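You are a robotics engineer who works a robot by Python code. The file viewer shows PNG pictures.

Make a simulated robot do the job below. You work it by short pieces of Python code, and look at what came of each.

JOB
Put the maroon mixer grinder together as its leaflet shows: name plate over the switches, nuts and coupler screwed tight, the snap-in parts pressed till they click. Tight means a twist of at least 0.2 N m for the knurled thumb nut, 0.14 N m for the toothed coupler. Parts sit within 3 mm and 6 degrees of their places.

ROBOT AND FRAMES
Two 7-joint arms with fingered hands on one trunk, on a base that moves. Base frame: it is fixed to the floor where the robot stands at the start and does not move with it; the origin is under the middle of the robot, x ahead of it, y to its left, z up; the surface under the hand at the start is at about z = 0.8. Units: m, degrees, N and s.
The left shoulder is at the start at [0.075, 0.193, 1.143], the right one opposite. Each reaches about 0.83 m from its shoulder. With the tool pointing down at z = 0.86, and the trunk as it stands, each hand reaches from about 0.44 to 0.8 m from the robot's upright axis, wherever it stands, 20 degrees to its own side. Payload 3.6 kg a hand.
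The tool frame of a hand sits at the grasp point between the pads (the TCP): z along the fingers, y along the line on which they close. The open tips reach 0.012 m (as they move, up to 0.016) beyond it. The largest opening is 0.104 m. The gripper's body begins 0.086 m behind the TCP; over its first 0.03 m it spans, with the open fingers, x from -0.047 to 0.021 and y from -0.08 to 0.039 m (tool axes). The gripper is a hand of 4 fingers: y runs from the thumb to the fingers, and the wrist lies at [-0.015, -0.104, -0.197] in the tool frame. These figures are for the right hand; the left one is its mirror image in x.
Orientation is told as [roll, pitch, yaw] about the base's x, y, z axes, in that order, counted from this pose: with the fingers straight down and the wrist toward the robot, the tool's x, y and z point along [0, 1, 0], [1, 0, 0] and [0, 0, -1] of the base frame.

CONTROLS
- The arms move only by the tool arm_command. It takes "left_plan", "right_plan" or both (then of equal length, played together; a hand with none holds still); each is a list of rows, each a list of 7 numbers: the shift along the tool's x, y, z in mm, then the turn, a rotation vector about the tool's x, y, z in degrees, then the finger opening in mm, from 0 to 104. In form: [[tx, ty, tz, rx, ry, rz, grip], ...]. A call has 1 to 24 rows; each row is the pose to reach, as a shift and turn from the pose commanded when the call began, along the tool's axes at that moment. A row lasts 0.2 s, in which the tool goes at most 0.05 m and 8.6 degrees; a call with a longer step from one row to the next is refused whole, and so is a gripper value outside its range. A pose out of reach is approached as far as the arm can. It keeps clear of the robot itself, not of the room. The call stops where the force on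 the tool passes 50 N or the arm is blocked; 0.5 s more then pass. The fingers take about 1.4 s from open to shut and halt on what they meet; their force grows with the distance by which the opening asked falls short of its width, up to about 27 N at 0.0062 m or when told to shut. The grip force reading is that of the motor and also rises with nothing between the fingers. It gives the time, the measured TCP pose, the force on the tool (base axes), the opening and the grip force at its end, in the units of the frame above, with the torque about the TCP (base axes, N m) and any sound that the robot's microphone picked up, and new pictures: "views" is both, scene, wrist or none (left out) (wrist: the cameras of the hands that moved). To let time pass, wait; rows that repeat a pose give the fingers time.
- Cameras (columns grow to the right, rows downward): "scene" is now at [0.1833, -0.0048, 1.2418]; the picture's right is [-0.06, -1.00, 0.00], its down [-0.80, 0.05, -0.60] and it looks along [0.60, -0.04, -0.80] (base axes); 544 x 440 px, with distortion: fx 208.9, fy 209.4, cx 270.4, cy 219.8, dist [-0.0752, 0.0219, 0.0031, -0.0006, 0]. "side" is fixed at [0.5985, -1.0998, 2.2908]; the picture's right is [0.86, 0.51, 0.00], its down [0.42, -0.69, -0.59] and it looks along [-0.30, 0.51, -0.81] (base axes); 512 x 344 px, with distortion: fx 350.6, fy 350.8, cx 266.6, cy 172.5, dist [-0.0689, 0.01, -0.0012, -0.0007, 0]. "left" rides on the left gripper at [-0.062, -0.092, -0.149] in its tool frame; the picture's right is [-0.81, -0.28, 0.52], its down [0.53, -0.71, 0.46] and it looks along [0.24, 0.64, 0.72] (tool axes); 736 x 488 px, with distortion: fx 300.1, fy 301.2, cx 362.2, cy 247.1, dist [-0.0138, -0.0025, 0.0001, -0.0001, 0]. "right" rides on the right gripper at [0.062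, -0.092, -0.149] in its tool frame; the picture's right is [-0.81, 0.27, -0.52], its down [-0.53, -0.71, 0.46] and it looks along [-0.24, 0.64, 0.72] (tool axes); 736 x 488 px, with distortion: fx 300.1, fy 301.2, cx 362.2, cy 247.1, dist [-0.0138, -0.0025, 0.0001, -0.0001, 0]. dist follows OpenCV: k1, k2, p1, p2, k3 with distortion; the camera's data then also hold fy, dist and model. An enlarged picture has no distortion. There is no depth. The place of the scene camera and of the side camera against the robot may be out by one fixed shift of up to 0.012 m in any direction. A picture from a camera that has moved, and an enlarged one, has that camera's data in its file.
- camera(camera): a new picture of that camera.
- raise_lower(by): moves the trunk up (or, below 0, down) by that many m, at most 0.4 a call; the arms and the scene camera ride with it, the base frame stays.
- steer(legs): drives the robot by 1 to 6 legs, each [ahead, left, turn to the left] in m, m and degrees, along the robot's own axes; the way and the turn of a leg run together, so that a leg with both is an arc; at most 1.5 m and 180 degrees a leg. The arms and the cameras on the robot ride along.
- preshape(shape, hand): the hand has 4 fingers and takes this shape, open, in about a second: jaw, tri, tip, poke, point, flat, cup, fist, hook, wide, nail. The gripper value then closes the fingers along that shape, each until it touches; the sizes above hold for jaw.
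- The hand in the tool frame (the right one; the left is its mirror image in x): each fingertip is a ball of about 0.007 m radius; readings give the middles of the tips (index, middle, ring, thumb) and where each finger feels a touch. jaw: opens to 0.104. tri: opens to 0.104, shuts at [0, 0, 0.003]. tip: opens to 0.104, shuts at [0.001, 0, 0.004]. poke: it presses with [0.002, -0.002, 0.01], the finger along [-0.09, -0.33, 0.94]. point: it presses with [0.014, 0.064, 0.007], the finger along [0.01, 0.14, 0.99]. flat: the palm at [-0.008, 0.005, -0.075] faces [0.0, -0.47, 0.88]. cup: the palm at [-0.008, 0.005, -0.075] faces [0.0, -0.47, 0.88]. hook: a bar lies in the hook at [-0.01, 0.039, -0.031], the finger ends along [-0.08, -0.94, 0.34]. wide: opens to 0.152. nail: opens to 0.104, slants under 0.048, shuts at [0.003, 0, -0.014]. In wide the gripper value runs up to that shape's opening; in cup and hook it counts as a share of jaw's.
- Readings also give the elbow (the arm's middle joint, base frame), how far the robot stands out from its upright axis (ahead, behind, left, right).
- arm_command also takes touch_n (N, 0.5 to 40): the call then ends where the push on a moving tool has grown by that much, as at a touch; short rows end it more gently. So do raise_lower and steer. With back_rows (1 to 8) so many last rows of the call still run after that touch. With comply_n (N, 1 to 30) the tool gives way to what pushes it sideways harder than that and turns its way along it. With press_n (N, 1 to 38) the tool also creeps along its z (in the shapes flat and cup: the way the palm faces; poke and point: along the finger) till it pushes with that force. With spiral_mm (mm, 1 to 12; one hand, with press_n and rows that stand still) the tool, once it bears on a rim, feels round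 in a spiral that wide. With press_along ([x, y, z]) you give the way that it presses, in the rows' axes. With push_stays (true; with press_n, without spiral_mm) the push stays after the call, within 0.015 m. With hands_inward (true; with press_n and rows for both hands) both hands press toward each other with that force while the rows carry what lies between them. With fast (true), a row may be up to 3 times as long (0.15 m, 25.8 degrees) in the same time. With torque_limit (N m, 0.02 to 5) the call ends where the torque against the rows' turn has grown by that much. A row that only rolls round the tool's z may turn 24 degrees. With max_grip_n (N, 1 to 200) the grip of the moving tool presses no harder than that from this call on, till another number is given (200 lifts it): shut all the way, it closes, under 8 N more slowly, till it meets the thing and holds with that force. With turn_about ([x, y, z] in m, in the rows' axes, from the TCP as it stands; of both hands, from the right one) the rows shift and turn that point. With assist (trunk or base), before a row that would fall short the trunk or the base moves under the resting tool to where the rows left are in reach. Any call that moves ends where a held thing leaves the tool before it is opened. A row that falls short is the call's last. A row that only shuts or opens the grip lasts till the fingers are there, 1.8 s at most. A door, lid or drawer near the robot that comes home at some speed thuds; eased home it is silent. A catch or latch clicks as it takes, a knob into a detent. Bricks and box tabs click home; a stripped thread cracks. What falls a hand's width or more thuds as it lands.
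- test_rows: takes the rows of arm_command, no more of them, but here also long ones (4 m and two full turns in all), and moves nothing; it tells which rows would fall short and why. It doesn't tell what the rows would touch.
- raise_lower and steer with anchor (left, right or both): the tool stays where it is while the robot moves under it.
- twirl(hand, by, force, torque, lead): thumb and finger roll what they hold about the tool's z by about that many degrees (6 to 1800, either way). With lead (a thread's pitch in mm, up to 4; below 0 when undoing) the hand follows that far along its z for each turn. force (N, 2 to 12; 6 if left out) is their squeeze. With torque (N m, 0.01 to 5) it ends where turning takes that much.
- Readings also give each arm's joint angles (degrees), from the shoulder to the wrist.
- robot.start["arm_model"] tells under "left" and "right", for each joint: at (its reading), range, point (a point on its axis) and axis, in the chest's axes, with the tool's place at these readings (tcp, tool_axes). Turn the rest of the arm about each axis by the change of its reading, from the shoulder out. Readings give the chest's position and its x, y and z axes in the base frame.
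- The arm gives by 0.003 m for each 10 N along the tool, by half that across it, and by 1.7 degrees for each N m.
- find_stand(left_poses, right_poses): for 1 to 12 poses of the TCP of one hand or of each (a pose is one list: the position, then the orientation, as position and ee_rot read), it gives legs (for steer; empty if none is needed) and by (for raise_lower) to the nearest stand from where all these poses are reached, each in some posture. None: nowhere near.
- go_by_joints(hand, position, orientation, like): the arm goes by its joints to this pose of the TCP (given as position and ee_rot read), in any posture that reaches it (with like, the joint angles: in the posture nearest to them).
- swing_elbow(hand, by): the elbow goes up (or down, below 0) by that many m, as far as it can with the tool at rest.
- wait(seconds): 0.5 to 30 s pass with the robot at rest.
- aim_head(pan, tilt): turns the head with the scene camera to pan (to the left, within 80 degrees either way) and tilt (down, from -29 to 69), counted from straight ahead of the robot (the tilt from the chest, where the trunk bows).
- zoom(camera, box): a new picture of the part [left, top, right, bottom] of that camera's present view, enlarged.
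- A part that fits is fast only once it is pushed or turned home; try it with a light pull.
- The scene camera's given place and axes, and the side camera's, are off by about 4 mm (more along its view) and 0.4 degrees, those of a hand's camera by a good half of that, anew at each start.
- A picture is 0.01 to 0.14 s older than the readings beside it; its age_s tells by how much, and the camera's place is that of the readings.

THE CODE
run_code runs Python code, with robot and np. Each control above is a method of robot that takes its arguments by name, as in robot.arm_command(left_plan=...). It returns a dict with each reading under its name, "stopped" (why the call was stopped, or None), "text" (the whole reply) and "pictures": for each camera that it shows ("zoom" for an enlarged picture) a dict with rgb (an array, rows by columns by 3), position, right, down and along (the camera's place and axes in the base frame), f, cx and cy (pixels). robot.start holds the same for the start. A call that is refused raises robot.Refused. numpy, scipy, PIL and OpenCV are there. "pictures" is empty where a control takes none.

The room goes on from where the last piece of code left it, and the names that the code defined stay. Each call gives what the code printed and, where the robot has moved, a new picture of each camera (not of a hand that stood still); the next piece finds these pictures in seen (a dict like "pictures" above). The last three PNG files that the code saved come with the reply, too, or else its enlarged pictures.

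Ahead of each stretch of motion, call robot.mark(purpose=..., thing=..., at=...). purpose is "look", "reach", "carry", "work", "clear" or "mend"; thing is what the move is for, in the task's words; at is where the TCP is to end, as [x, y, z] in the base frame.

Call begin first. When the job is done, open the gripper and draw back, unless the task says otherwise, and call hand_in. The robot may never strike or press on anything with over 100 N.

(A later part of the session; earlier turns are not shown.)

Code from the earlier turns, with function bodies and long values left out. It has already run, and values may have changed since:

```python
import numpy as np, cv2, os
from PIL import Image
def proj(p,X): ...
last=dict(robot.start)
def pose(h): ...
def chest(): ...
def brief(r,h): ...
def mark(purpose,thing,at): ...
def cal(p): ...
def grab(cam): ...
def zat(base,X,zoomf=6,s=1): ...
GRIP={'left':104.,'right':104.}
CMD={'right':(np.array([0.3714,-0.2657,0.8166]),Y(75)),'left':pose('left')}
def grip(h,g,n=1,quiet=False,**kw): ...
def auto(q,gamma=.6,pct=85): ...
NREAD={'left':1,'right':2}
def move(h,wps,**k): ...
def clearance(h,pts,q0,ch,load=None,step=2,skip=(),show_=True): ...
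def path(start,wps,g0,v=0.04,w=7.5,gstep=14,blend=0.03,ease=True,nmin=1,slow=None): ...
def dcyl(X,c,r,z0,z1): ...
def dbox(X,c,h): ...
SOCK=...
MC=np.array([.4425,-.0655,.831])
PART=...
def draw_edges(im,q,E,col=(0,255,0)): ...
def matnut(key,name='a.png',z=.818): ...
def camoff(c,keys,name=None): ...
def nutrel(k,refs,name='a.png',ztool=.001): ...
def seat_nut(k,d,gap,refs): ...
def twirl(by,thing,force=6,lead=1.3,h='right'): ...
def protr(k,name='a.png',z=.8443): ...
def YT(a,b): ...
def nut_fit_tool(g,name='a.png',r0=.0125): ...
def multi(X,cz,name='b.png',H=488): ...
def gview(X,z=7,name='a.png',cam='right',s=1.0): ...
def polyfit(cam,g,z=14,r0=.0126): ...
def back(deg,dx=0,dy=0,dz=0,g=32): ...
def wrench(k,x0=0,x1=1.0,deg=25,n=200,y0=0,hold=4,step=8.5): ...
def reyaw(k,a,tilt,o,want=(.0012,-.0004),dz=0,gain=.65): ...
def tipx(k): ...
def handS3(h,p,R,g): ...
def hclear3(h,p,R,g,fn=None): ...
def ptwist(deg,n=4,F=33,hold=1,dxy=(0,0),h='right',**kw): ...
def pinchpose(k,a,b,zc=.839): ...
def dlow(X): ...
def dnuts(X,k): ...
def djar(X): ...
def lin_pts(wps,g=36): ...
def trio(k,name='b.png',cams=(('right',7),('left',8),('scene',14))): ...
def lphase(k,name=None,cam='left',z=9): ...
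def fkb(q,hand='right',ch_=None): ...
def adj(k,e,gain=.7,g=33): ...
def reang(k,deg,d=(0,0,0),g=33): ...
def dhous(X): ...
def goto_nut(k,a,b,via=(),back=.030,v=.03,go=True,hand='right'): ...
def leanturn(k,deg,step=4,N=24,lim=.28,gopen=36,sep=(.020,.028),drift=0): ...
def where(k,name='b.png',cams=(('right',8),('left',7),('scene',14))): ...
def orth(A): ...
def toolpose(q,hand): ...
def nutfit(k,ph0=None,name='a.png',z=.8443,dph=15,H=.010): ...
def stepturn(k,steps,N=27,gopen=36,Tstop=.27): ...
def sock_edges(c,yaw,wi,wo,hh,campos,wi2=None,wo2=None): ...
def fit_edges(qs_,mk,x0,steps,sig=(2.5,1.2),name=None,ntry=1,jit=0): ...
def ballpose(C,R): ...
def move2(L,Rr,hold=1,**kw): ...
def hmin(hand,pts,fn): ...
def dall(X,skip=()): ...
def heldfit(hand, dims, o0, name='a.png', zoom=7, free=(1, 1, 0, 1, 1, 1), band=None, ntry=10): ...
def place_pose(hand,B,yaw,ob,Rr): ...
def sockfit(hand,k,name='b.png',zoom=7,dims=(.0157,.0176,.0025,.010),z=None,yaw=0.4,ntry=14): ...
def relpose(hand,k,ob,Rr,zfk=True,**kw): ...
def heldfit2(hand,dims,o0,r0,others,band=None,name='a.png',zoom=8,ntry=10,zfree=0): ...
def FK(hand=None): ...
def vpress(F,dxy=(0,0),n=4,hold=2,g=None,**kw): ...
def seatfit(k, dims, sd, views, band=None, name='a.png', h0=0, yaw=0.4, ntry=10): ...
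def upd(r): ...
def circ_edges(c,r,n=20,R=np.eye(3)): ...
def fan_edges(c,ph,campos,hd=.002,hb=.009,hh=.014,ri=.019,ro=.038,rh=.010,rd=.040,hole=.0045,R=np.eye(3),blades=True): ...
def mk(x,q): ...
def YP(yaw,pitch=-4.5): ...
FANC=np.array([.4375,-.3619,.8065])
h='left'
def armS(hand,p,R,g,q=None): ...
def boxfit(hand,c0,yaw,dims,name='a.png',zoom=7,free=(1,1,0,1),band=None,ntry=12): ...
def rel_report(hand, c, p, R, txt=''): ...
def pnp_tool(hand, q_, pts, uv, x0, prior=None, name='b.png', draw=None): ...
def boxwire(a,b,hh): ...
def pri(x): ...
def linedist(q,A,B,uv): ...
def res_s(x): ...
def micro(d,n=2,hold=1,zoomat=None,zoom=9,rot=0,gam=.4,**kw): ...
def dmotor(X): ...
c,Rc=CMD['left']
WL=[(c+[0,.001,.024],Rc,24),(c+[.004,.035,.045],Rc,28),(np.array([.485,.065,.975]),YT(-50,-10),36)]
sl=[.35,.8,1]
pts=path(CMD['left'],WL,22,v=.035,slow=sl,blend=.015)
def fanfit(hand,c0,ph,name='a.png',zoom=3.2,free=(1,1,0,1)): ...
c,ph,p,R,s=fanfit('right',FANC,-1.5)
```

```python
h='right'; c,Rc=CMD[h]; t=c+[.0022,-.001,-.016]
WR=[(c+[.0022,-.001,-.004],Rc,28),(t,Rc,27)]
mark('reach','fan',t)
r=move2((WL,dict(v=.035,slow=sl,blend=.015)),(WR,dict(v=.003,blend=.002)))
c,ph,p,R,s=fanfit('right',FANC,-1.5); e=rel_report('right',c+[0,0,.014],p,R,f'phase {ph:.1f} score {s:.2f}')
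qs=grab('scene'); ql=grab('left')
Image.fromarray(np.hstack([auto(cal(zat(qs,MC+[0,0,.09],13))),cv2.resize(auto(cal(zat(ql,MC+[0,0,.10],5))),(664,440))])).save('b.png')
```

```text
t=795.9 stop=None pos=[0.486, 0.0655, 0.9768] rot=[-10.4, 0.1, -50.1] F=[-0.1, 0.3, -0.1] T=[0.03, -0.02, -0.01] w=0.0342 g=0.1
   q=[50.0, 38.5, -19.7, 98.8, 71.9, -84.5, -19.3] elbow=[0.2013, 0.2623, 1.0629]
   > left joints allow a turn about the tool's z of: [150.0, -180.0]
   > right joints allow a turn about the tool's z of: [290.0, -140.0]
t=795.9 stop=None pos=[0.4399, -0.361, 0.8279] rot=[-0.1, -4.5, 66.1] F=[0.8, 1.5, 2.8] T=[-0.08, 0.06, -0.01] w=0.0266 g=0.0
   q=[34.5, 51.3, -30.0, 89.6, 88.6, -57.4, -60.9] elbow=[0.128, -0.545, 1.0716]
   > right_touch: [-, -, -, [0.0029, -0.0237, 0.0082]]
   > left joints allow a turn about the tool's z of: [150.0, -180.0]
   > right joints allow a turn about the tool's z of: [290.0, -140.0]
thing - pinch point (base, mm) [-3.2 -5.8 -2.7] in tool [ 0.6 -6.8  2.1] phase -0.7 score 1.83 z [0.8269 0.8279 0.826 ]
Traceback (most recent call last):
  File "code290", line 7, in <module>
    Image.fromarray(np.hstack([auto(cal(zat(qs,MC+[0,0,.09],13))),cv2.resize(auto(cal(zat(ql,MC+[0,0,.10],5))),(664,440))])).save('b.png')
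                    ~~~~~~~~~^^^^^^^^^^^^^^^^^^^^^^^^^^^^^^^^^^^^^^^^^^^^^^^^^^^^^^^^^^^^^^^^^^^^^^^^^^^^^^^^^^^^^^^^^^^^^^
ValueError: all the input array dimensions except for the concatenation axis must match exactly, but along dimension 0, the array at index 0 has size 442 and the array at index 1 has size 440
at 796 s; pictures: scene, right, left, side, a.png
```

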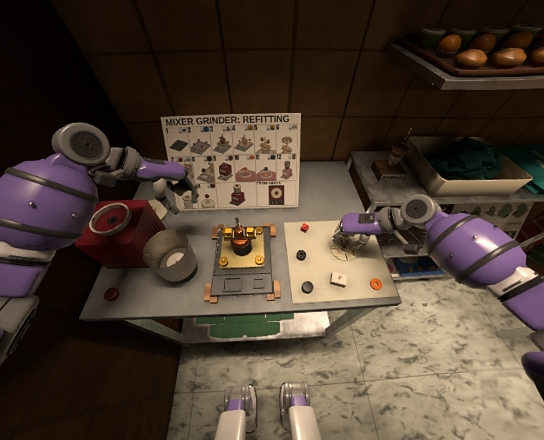

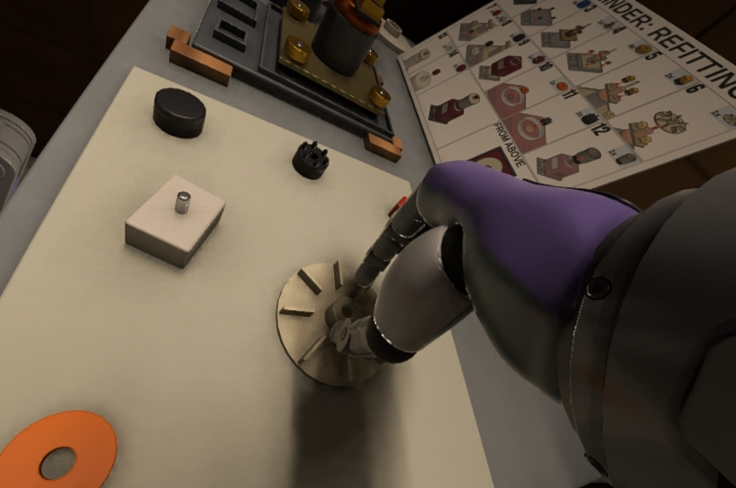

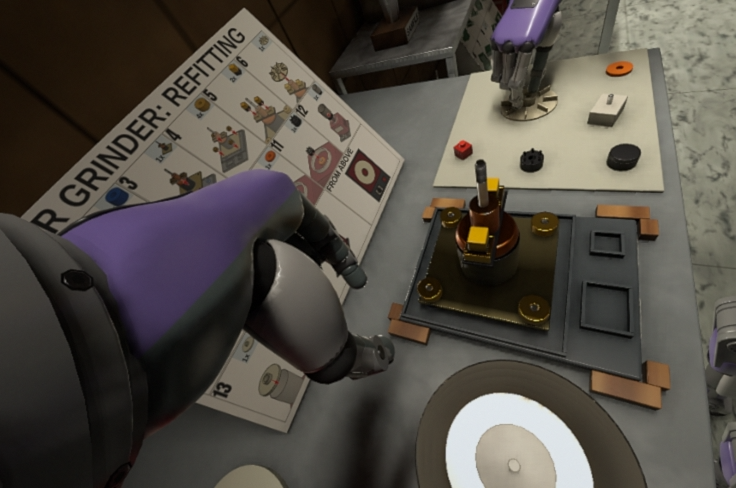

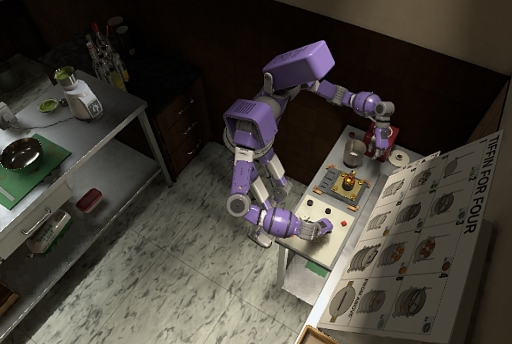

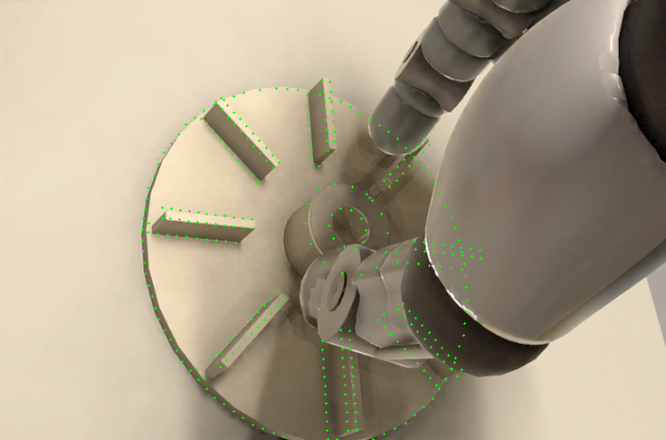

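```python
def hs(ims,H=440): return np.hstack([cv2.resize(i,(int(i.shape[1]*H/i.shape[0]),H)) for i in ims])
Image.fromarray(hs([auto(cal(zat(qs,MC+[0,0,.09],13))),auto(cal(zat(ql,MC+[0,0,.10],5)))])).save('b.png')
qd=grab('side'); qr=grab('right'); qz=[cal(zat(qs,FANC+[0,0,.01],12)),cal(zat(ql,FANC+[0,0,.01],9)),cal(zat(qd,FANC+[0,0,.01],18))]; ims=[]
for q in qz:
    x,s,im=fit_edges([q],lambda x,q:fan_edges(FANC+[x[0]/1000,x[1]/1000,0],-1.5+x[2],q['position'],.002,.0098,.014,.0202,.039,.0101,.0402),[-1,-2,0],[1.5,1.5,1],sig=(5,2.5,1.3),ntry=10,jit=1.5); ims+=im; print(q['cam'],np.round(x,1),round(s,2))
Image.fromarray(hs(ims)).save('a.png')
Image.fromarray(auto(cal(zat(qr,FANC+[0,0,.01],5)))).save('c.png'); print(last['right_fingertips'])
```

```text
scene [-1.4 -6.6  2. ] 2.32
left [-1.9 -8.3  2.1] 2.24
side [-0.2 -4.3 -1.2] 1.3
[[-0.0003, 0.021, 0.0039], [-0.0086, -0.0041, -0.048], [-0.0253, -0.0074, -0.055], [0.0001, -0.0226, 0.0028]]
at 796 s; pictures: b.png, a.png, c.png
```

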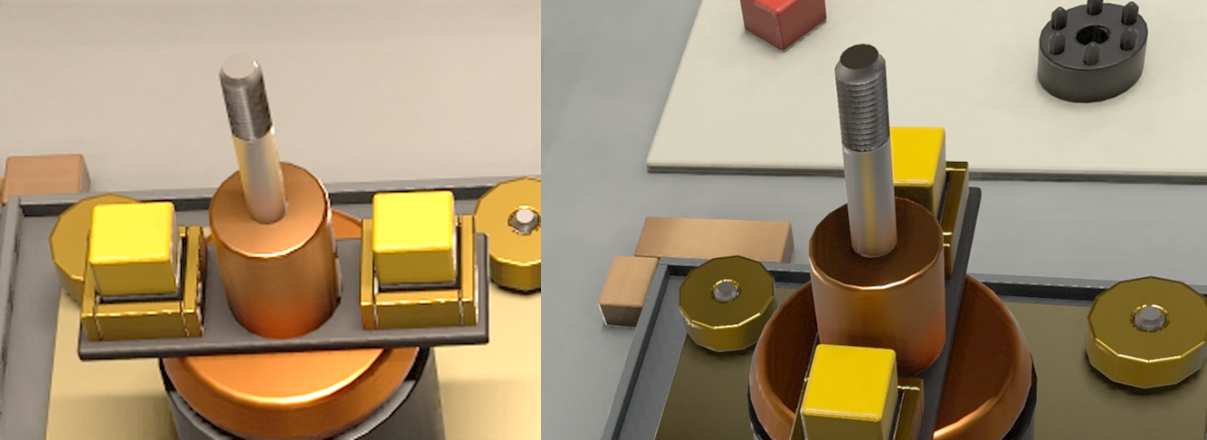

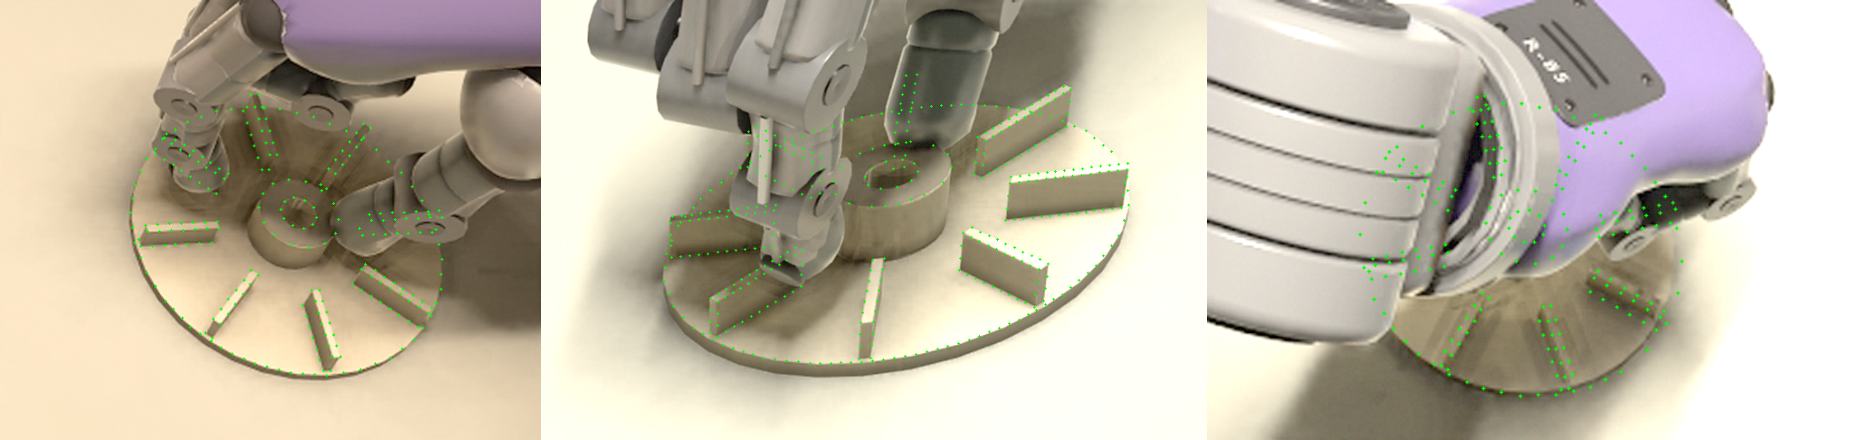

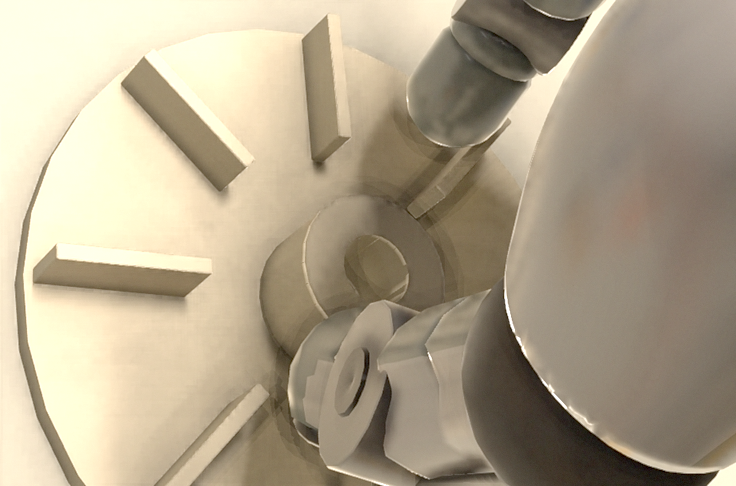

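```python
c,Rc=CMD[h]; Rn=YP(67,0); t=c+[-.0035,-.0058,.0025]
mark('mend','fan',t)
r=move(h,[(c+[0,0,.004],Rc,27),(t+[0,0,.002],Rn,23),(t,Rn,23)],v=.003,w=3,blend=.001,hold=1)
FANC=np.array([.4355,-.3675,.8065]); qs=grab('scene'); ql=grab('left'); qr=grab('right')
qz=[cal(zat(qs,FANC+[0,0,.01],12)),cal(zat(ql,FANC+[0,0,.01],9)),cal(zat(qr,FANC+[0,0,.005],3.2))]; ims=[]; rays=[]
for q in qz:
    x,s,im=fit_edges([q],lambda x,q:fan_edges(FANC+[x[0]/1000,x[1]/1000,0],x[2],q['position'],.002,.0098,.014,.0202,.039,.0101,.0402),[0,0,0],[1.5,1.5,1],sig=(5,2.5,1.3),ntry=10,jit=1.5); ims+=im; print(q['cam'],np.round(x,1),round(s,2)); rays.append((q['position'],FANC+[x[0]/1000,x[1]/1000,0]))
def meet(rays):
    A=np.zeros((3,3)); b=np.zeros(3)
    for o_,X in rays: d=(X-o_)/np.linalg.norm(X-o_); M=np.eye(3)-np.outer(d,d); A+=M; b+=M@o_
    return np.linalg.solve(A,b)
print(np.round(meet(rays),4),np.round(FK(),4)); Image.fromarray(hs(ims)).save('a.png')
```

```text
t=797.4 stop=None pos=[0.4346, -0.3669, 0.8289] rot=[-0.2, 0.1, 67.1] F=[-0.4, 0.7, 0.1] T=[-0.02, 0.01, 0.02] w=0.023 g=0.1
   q=[36.4, 52.2, -32.1, 91.4, 84.3, -59.7, -56.9] elbow=[0.1326, -0.5468, 1.0751]
   > right joints allow a turn about the tool's z of: [280.0, -140.0]
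   meas-cmd [-1.4  0.9 -0.4]
scene [-1.4 -4.5  2.7] 2.34
left [-2.6 -5.9  3. ] 2.27
right [-1.4 -3.7  2.7] 2.1
[ 0.4331 -0.3715  0.8079] [ 0.4352 -0.3675  0.8275]
at 797 s; pictures: scene, right, side, a.png
```

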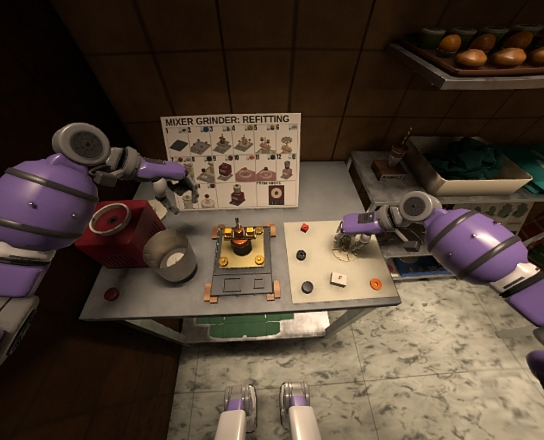

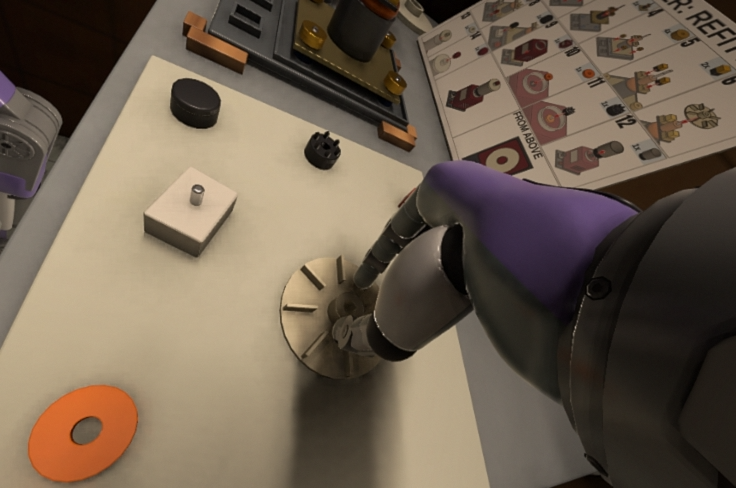

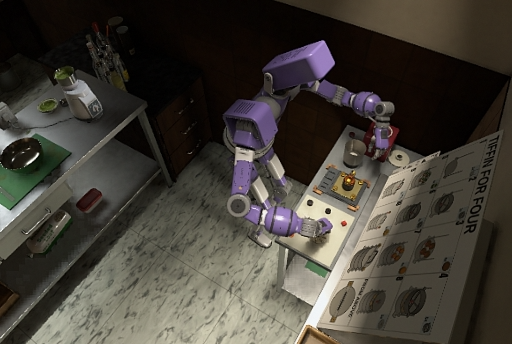

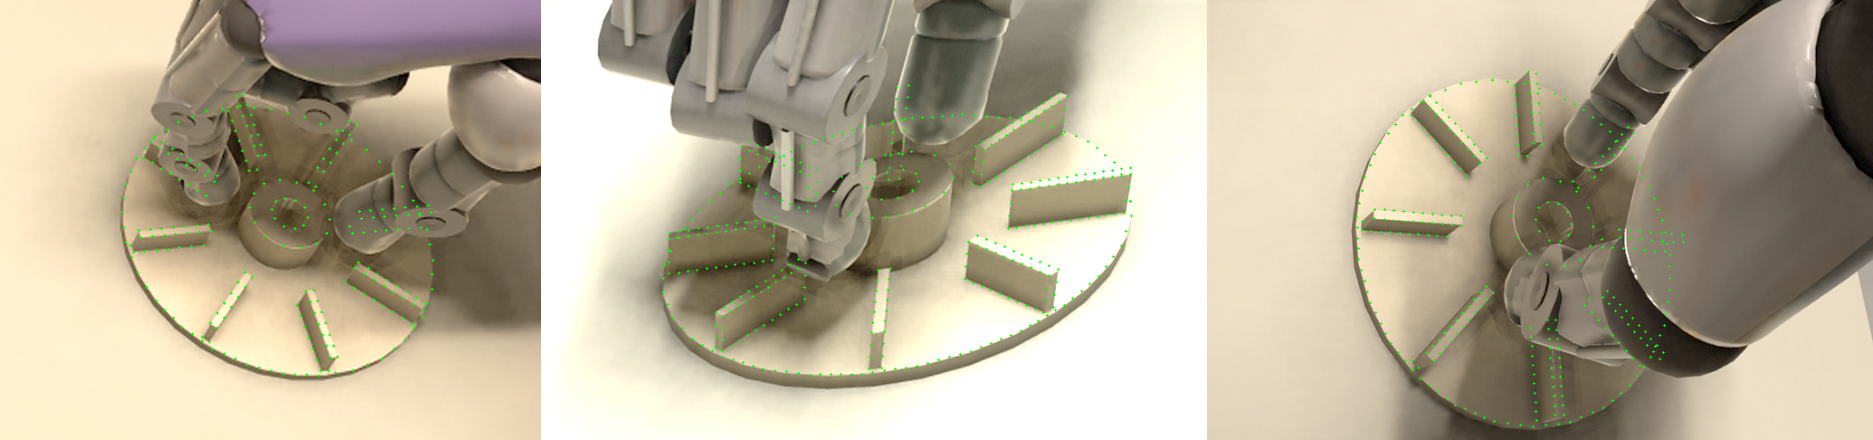

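```python
p,R=pose(h); T=[p+R@np.array(t) for t in (last[h+'_fingertips'][0],last[h+'_fingertips'][3])]; print(last[h+'_fingertips'],T)
FANC=np.array([.4331,-.3715,.8079]); ims=[]
for q in (cal(zat(qs,FANC+[0,0,.014],24)),cal(zat(ql,FANC+[0,0,.014],16)),cal(zat(qr,FANC+[0,0,.014],5))):
    im=auto(q)
    for t in T:
        v=t-q['position']; a=np.cross(v,[0,0,1]); a/=np.linalg.norm(a); b=np.cross(v,a); b/=np.linalg.norm(b)
        for u_,v_ in proj(q,np.array([t+.007*(a*np.cos(t_)+b*np.sin(t_)) for t_ in np.linspace(0,6.28,40)])): cv2.circle(im,(int(u_),int(v_)),1,(255,0,0),-1)
    draw_edges(im,q,circ_edges(FANC+[0,0,.014],.0101)); ims.append(im)
Image.fromarray(hs(ims,480)).save('a.png')
```

```text
[[0.0004, 0.0198, 0.0038], [-0.0086, -0.0041, -0.048], [-0.0253, -0.0074, -0.055], [0.0005, -0.0203, 0.0035]] [array([ 0.4419, -0.3485,  0.8251]), array([ 0.4262, -0.3854,  0.8254])]
at 797 s; pictures: none, as the robot has not moved
```

```python
Image.fromarray(hs(ims,420)).save('a.png'); print([i.shape for i in ims])
```

```text
[(442, 544, 3), (486, 736, 3), (486, 736, 3)]
at 797 s; pictures: a.png
```

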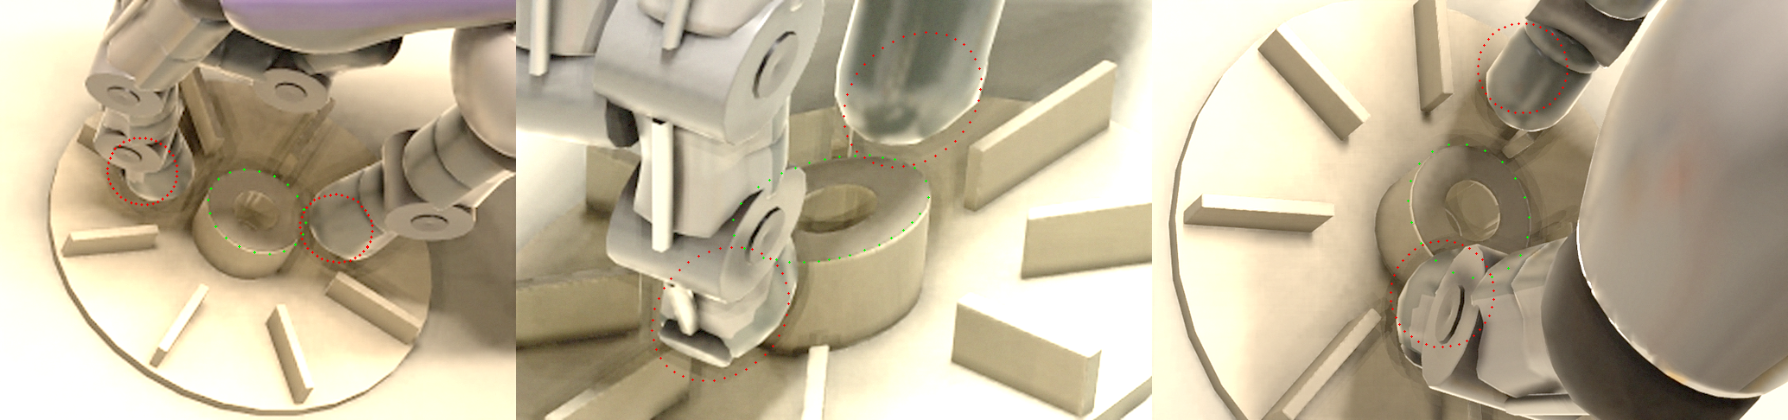

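```python
c,Rc=CMD[h]; d=Rc[:,1]*-.0018
mark('reach','fan',c+d-[0,0,.006])
r=move(h,[(c+d+[0,0,.0005],Rc,19.5)],v=.002,hold=1,quiet=True)
f0=FK(); r=micro((0,0,-7),n=5,hold=0,touch_n=3.5); print(r.get('right_touch') if 'right_touch' in r['text'] else None, np.round(FK(),4))
multi(FANC+[0,0,.014],(('scene',24),('left',16),('right',5)),'a.png',H=420)
```

```text
t 799.6 stop stopped in row 4 (right hand): moved [-0.2  0.1 -2. ] F [-0.4, -0.2, 0.6] tips [-0.0004, 0.0171, 0.0045] [-0.0008, -0.018, 0.0032]
None [ 0.4343 -0.3696  0.8261]
at 800 s; pictures: scene, side, a.png
```

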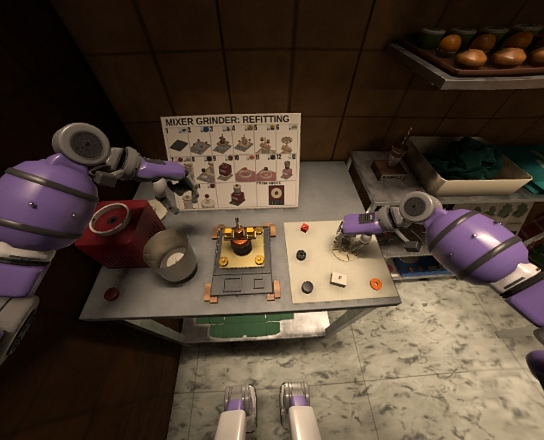

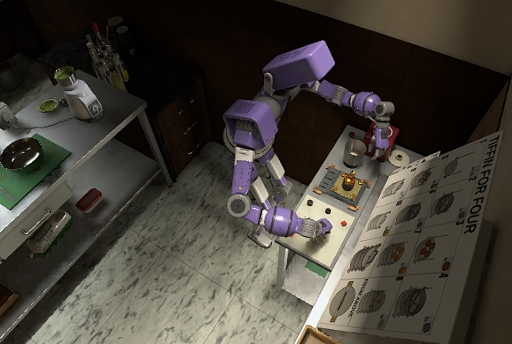

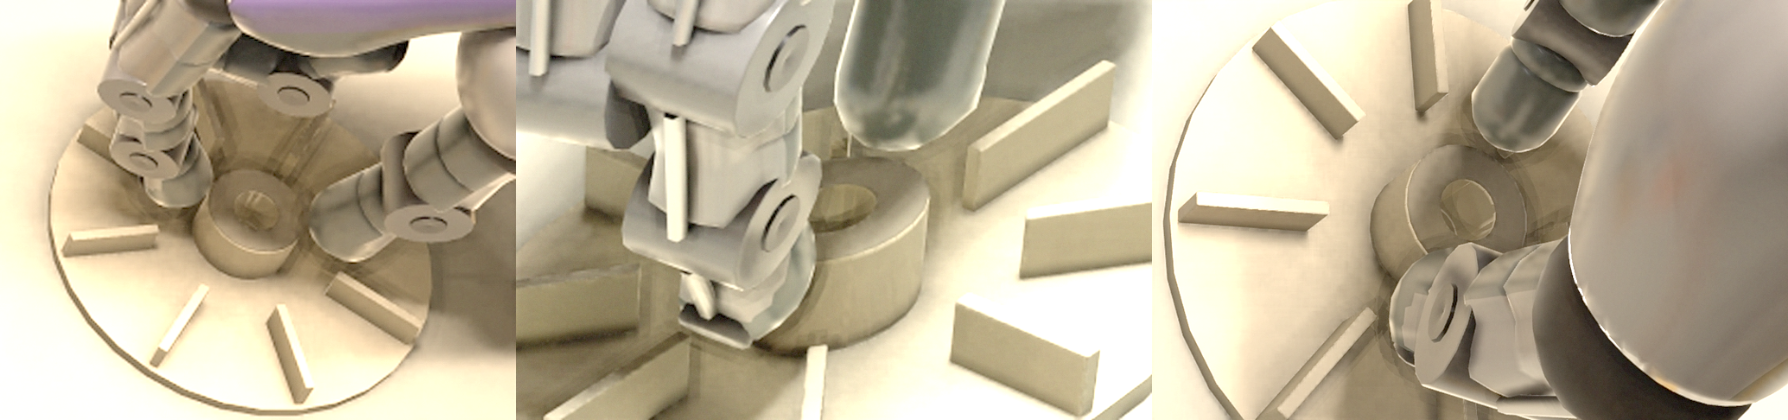

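```python
mark('reach','fan',pose(h)[0]-[0,0,.003])
r=vpress(4,n=2,hold=1)
r=vpress(4,n=1,hold=2,g=0,max_grip_n=7); GRIP[h]=0
multi(FANC+[0,0,.014],(('scene',24),('left',16),('right',5)),'a.png',H=420)
```

```text
t 800.7 stop None moved [ 0.6  0.7 -0.9] fk [ 0.4349 -0.3689  0.8253] F [0.0, 0.0, 1.5] w 0.0178 tips [0.0015, 0.0161, 0.0038] [-0.0003, -0.0167, 0.004] | right_mean force: [-0.21, -0.73, 3.09] right_touch: [[0.004, 0.0195, 0.0107], -, -, [0.0026, -0.017, 0.0096]]
t 802.1 stop None moved [ 0.1 -1.1 -0.7] fk [ 0.435  -0.3701  0.8245] F [-0.3, -0.9, 3.6] w 0.0126 tips [0.0006, 0.0136, 0.0039] [-0.0005, -0.0151, 0.0034] | right_mean force: [-0.32, -0.68, 3.5] right_touch: [[0.0001, 0.0084, 0.006], -, -, [0.0008, -0.0103, 0.0062]]
at 802 s; pictures: scene, right, side, a.png
```

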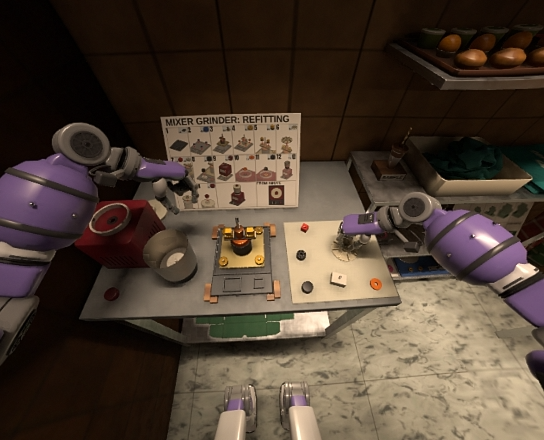

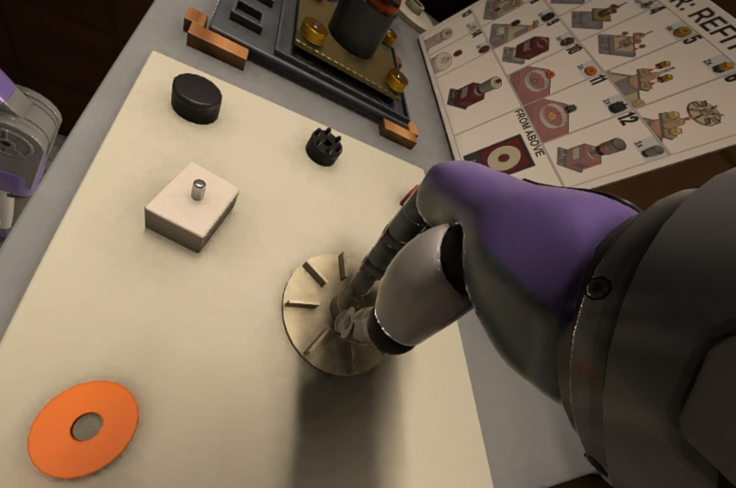

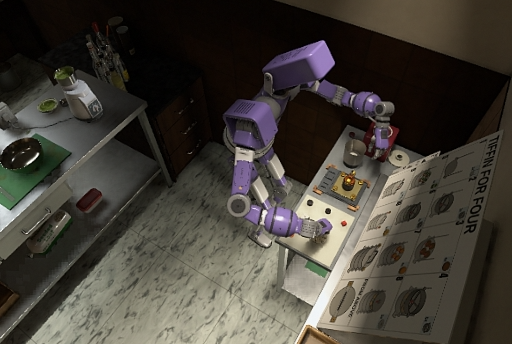

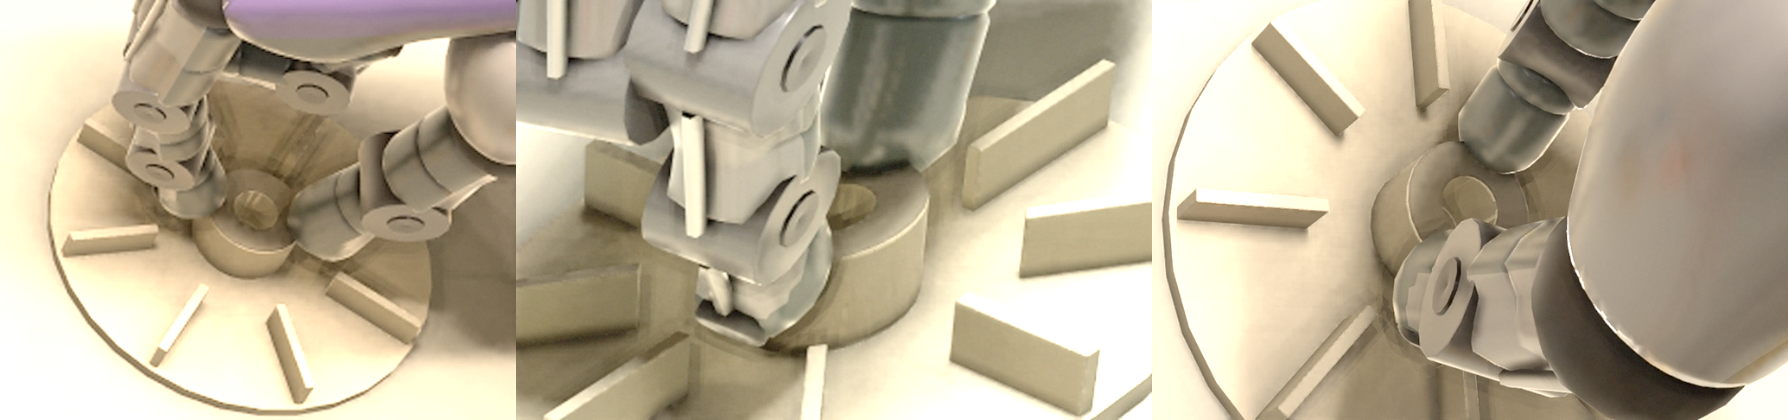

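```python
r=vpress(7,n=1,hold=2,g=0,max_grip_n=9)
p,R=pose(h); ZF=.5*FK()[2]+.5*p[2]; up=R.T@np.array([0,0,1.]); mark('carry','fan',p+[0,0,.012])
r=upd(robot.arm_command(right_plan=[[*(up*d),0,0,0,0] for d in (2,4,7,10,14)])); CMD[h]=(.5*FK()+.5*pose(h)[0],pose(h)[1]); NREAD[h]=2; brief(r,h); print(r[h+'_fingertips'],np.round(FK(),4))
multi(FANC+[0,0,.02],(('scene',12),('left',9),('right',3.5)),'a.png',H=420)
```

```text
t 803.2 stop None moved [ 0.6  0.7 -0.9] fk [ 0.4356 -0.3693  0.8236] F [-0.4, 0.0, 8.1] w 0.0112 tips [0.0008, 0.0119, 0.0039] [-0.0005, -0.0151, 0.0034] | right_mean force: [-0.96, -0.53, 6.05] right_touch: [[0.0005, 0.0082, 0.0051], -, -, [0.0003, -0.0106, 0.0048]]
t=804.7 stop=None pos=[0.4348, -0.3685, 0.8372] rot=[-0.2, 0.1, 67.1] F=[0.2, 0.8, -0.4] T=[0.03, 0.01, 0.03] w=0.0111 g=4.5
   q=[36.7, 52.8, -31.6, 92.3, 84.5, -60.4, -56.1] elbow=[0.1347, -0.5479, 1.0778]
   > right_touch: [[-0.0022, 0.0081, 0.0102], -, -, [-0.0031, -0.011, 0.0099]]
   > right joints allow a turn about the tool's z of: [280.0, -140.0]
[[0.0008, 0.0072, 0.0017], [-0.0085, -0.0033, -0.0553], [-0.0249, -0.0046, -0.0644], [-0.0007, -0.0098, 0.0015]] [ 0.4365 -0.3689  0.8358]
at 805 s; pictures: scene, right, side, a.png
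```

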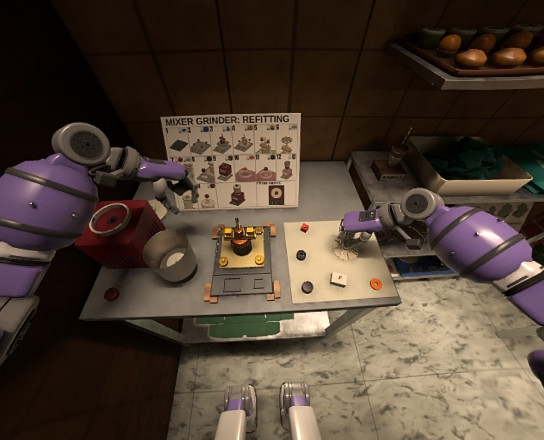

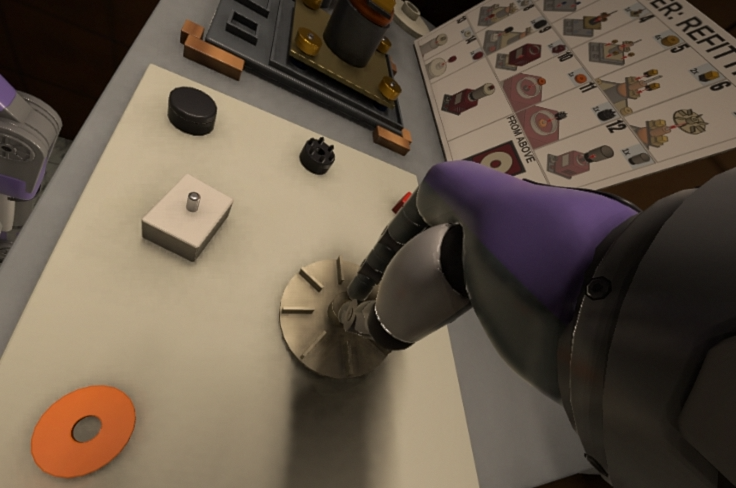

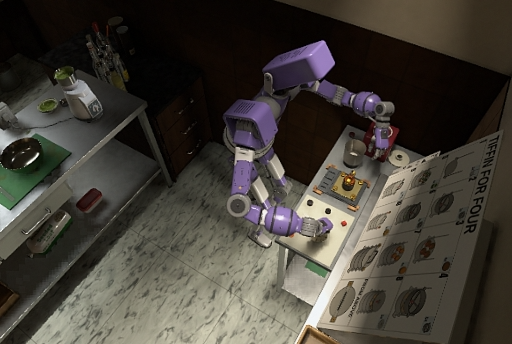

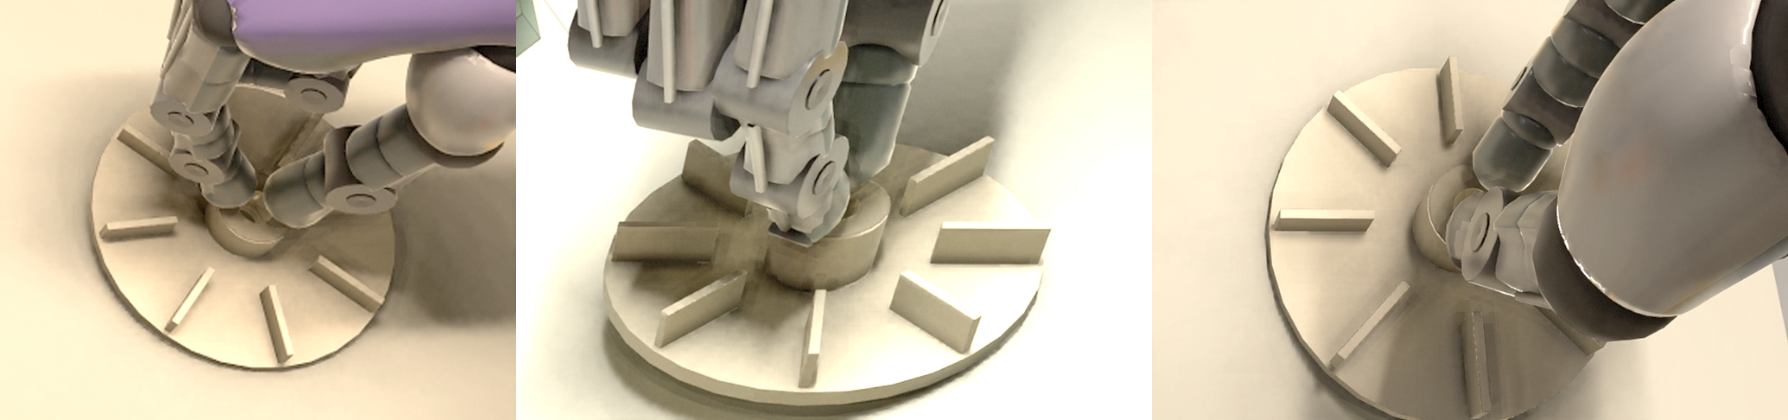

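```python
mark('mend','fan',pose(h)[0]-[0,0,.006])
r=micro((0,0,-6),n=3,hold=0,touch_n=4.5)
p,R=pose(h); up=R.T@np.array([0,0,1.])
r=upd(robot.arm_command(right_plan=[[0,0,0,0,0,0,20],[*(up*4),0,0,0,26],[*(up*10),0,0,0,30]])); 
r=upd(robot.preshape(shape='nail',hand=h)); GRIP[h]=104
r=grip(h,30,max_grip_n=5); CMD[h]=(.5*FK()+.5*pose(h)[0],pose(h)[1]); NREAD[h]=2; print(np.round(FK(),4))
qs=grab('scene'); ql=grab('left'); qr=grab('right')
def fan3(ph=3):
    global FANC
    qz=[cal(zat(grab('scene'),FANC+[0,0,.01],12)),cal(zat(grab('left'),FANC+[0,0,.01],9)),cal(zat(grab('right'),FANC+[0,0,.005],3.2))]; ims=[]; rays=[]
    for q in qz:
        x,s,im=fit_edges([q],lambda x,q:fan_edges(FANC+[x[0]/1000,x[1]/1000,0],x[2],q['position'],.002,.0098,.014,.0202,.039,.0101,.0402),[0,0,ph],[1.5,1.5,1.5],sig=(6,2.5,1.3),ntry=12,jit=1.8); ims+=im; print(q['cam'],np.round(x,1),round(s,2)); rays.append((q['position'],FANC+[x[0]/1000,x[1]/1000,0]))
    Image.fromarray(hs(ims,420)).save('a.png'); m=meet(rays); print(np.round(m,4)); return m
m=fan3()
```

```text
t 805.6 stop  moved [-0.5 -0.8 -6.5] F [-0.6, -0.3, 0.6] tips [0.0011, 0.0066, 0.0028] [0.0, -0.0093, 0.002]
t=810.2 stop=None pos=[0.4356, -0.3688, 0.8411] rot=[-0.2, 0.1, 67.1] F=[0.9, 0.0, 1.1] T=[0.0, 0.01, -0.01] w=0.0302 g=0.1
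   q=[36.6, 53.2, -31.4, 92.9, 84.6, -60.6, -55.7] elbow=[0.1335, -0.5503, 1.081]
   > right joints allow a turn about the tool's z of: [280.0, -140.0]
   tips [[0.0026, 0.0219, -0.0142], [-0.0081, -0.0027, -0.0481], [-0.0255, -0.0069, -0.0551], [0.0026, -0.0233, -0.0151]]
[ 0.4354 -0.3694  0.8388]
scene [ 0.4 -0.1  3. ] 2.17
left [-0.3 -0.4  2.9] 2.39
right [0.  1.5 3. ] 2.46
[ 0.4327 -0.3707  0.809 ]
at 810 s; pictures: scene, right, side, a.png
```

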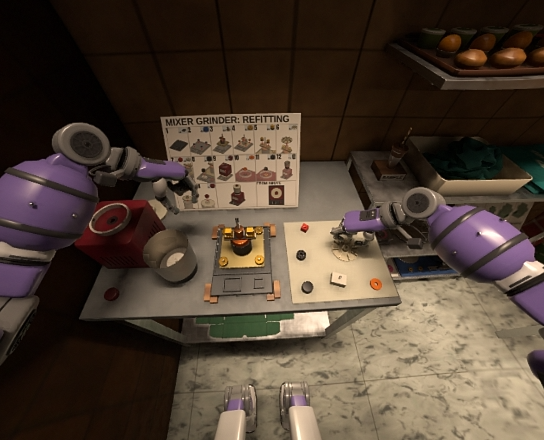

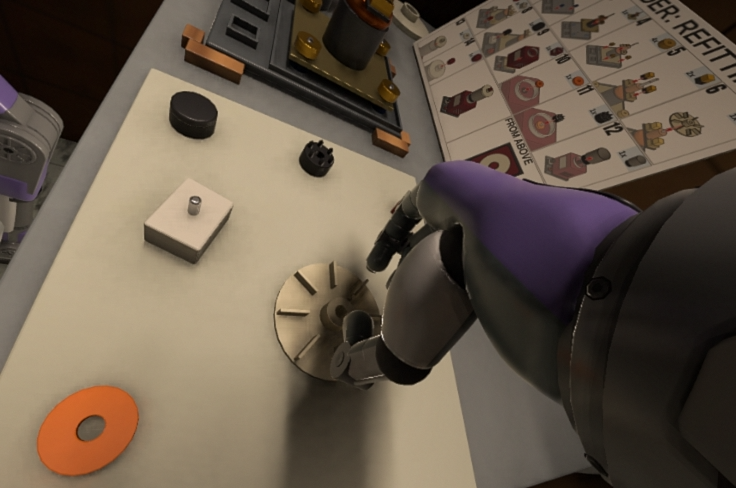

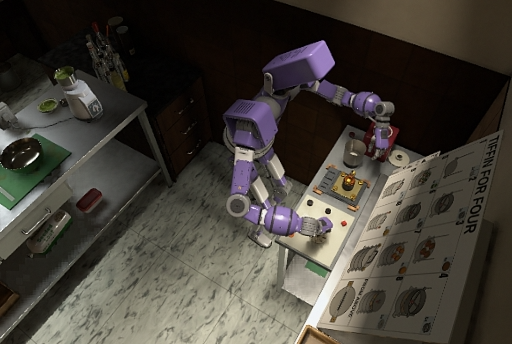

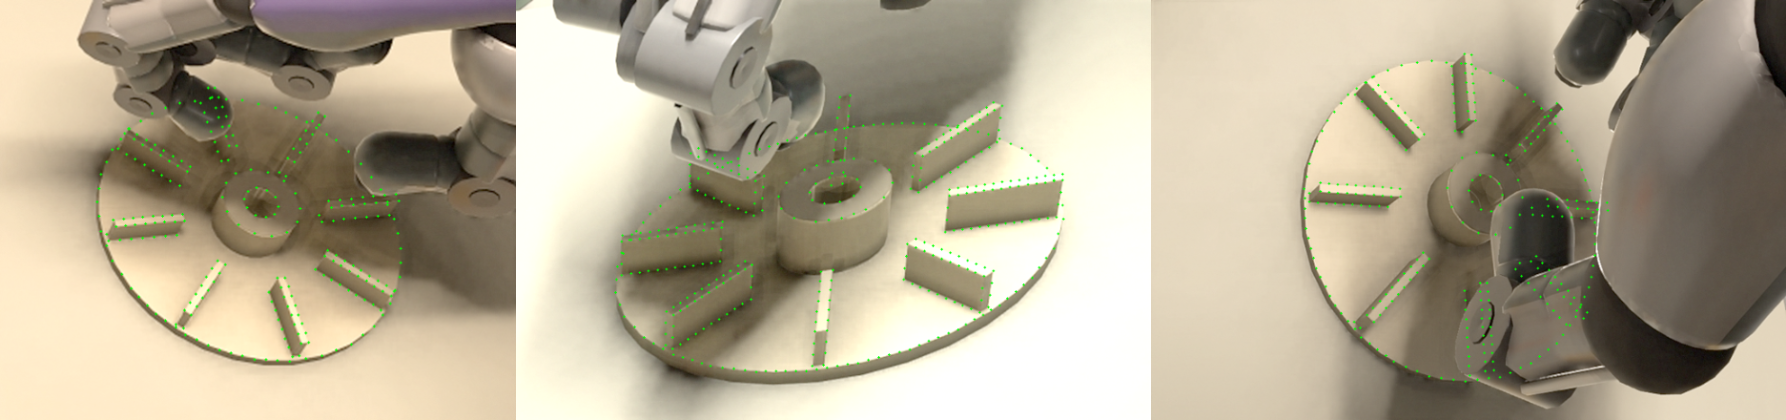

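```python
import inspect
print(pose('right'), FK('right'), CMD['right'], GRIP)
```

```text
(array([ 0.4356, -0.3688,  0.8411]), array([[-0.9212,  0.3891,  0.0025],
       [ 0.3891,  0.9212, -0.003 ],
       [-0.0035, -0.0017, -1.    ]])) [ 0.4354 -0.3694  0.8388] (array([ 0.4355, -0.3691,  0.8399]), array([[-0.9212,  0.3891,  0.0025],
       [ 0.3891,  0.9212, -0.003 ],
       [-0.0035, -0.0017, -1.    ]])) {'left': 36.0, 'right': 30}
at 810 s; pictures: none, as the robot has not moved
```

```python
m=fan3()
c,ph,p,R,s=fanfit('right',FANC,3,name='b.png')
print(np.round(c,4),ph,np.round(p,4),s,'hub in tool',np.round(R.T@(c+[0,0,.014]-p)*1000,1))
print(last['right_fingertips'])
multi(FANC+[0,0,.02],(('scene',6),('left',6),('right',1.5)),'c.png',420)
print(robot.start['text'][-3000:] if 'text' in robot.start else '')
```

```text
scene [ 0.4 -0.1  3. ] 2.16
left [-0.3 -0.4  2.9] 2.39
right [0.  1.5 3. ] 2.46
[ 0.4327 -0.3707  0.8091]
[ 0.4331 -0.37    0.8079] 2.9622172765500334 [ 0.4339 -0.3691  0.8414] 2.4542321118553407 hub in tool [ 0.5 -1.1 19.5]
[[0.0026, 0.0219, -0.0142], [-0.0081, -0.0027, -0.0481], [-0.0255, -0.0069, -0.0551], [0.0026, -0.0233, -0.0151]]
time_s: 0.0
left_position: [0.5655, 0.1381, 1.0219]
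left_ee_rot: [0.0, -0.1, 0.1]
left_wrist_force: [0.4, 0.6, 0.5]
left_ft_torque: [0.01, -0.04, 0.02]
left_width: 0.1037
left_grip_force: 0.1
left_shape: jaw
left_fingertips: [[-0.0064, 0.0577, 0.0033], [0.0111, 0.0593, 0.0034], [0.0279, 0.0597, -0.0004], [-0.0002, -0.0586, 0.0011]]
left_joint angles: [85.8, 21.2, -26.1, 109.4, 29.8, -115.1, 34.1]
left_elbow: [0.3351, 0.2954, 0.9989]
right_position: [0.488, -0.2683, 1.0706]
right_ee_rot: [0.0, -0.1, -0.1]
right_wrist_force: [-0.3, -0.2, 0.0]
right_ft_torque: [-0.02, 0.02, -0.01]
right_width: 0.1037
right_grip_force: 0.1
right_shape: jaw
right_fingertips: [[0.0063, 0.0575, 0.0034], [-0.0101, 0.059, 0.0034], [-0.029, 0.0592, 0.0001], [0.0002, -0.0592, 0.0015]]
right_joint angles: [92.5, 60.2, -29.6, 121.5, -113.5, 102.9, -137.2]
right_elbow: [0.234, -0.4577, 1.0879]
trunk travel left (down, up): [-0.377, 0.16]
robot x, y, heading: [0.0018, 0.0004, -0.0]
stands out: [0.641, 0.265, 0.363, 0.535]
chest position: [0.0573, 0.0007, 1.1532]
chest axes: [[0.8663, 0.0, -0.4996], [0.0, 1.0, 0.0], [0.4996, 0.0, 0.8663]]
head pan, tilt: [-3.4, 53.0]
at 810 s; pictures: a.png, b.png, c.png
```

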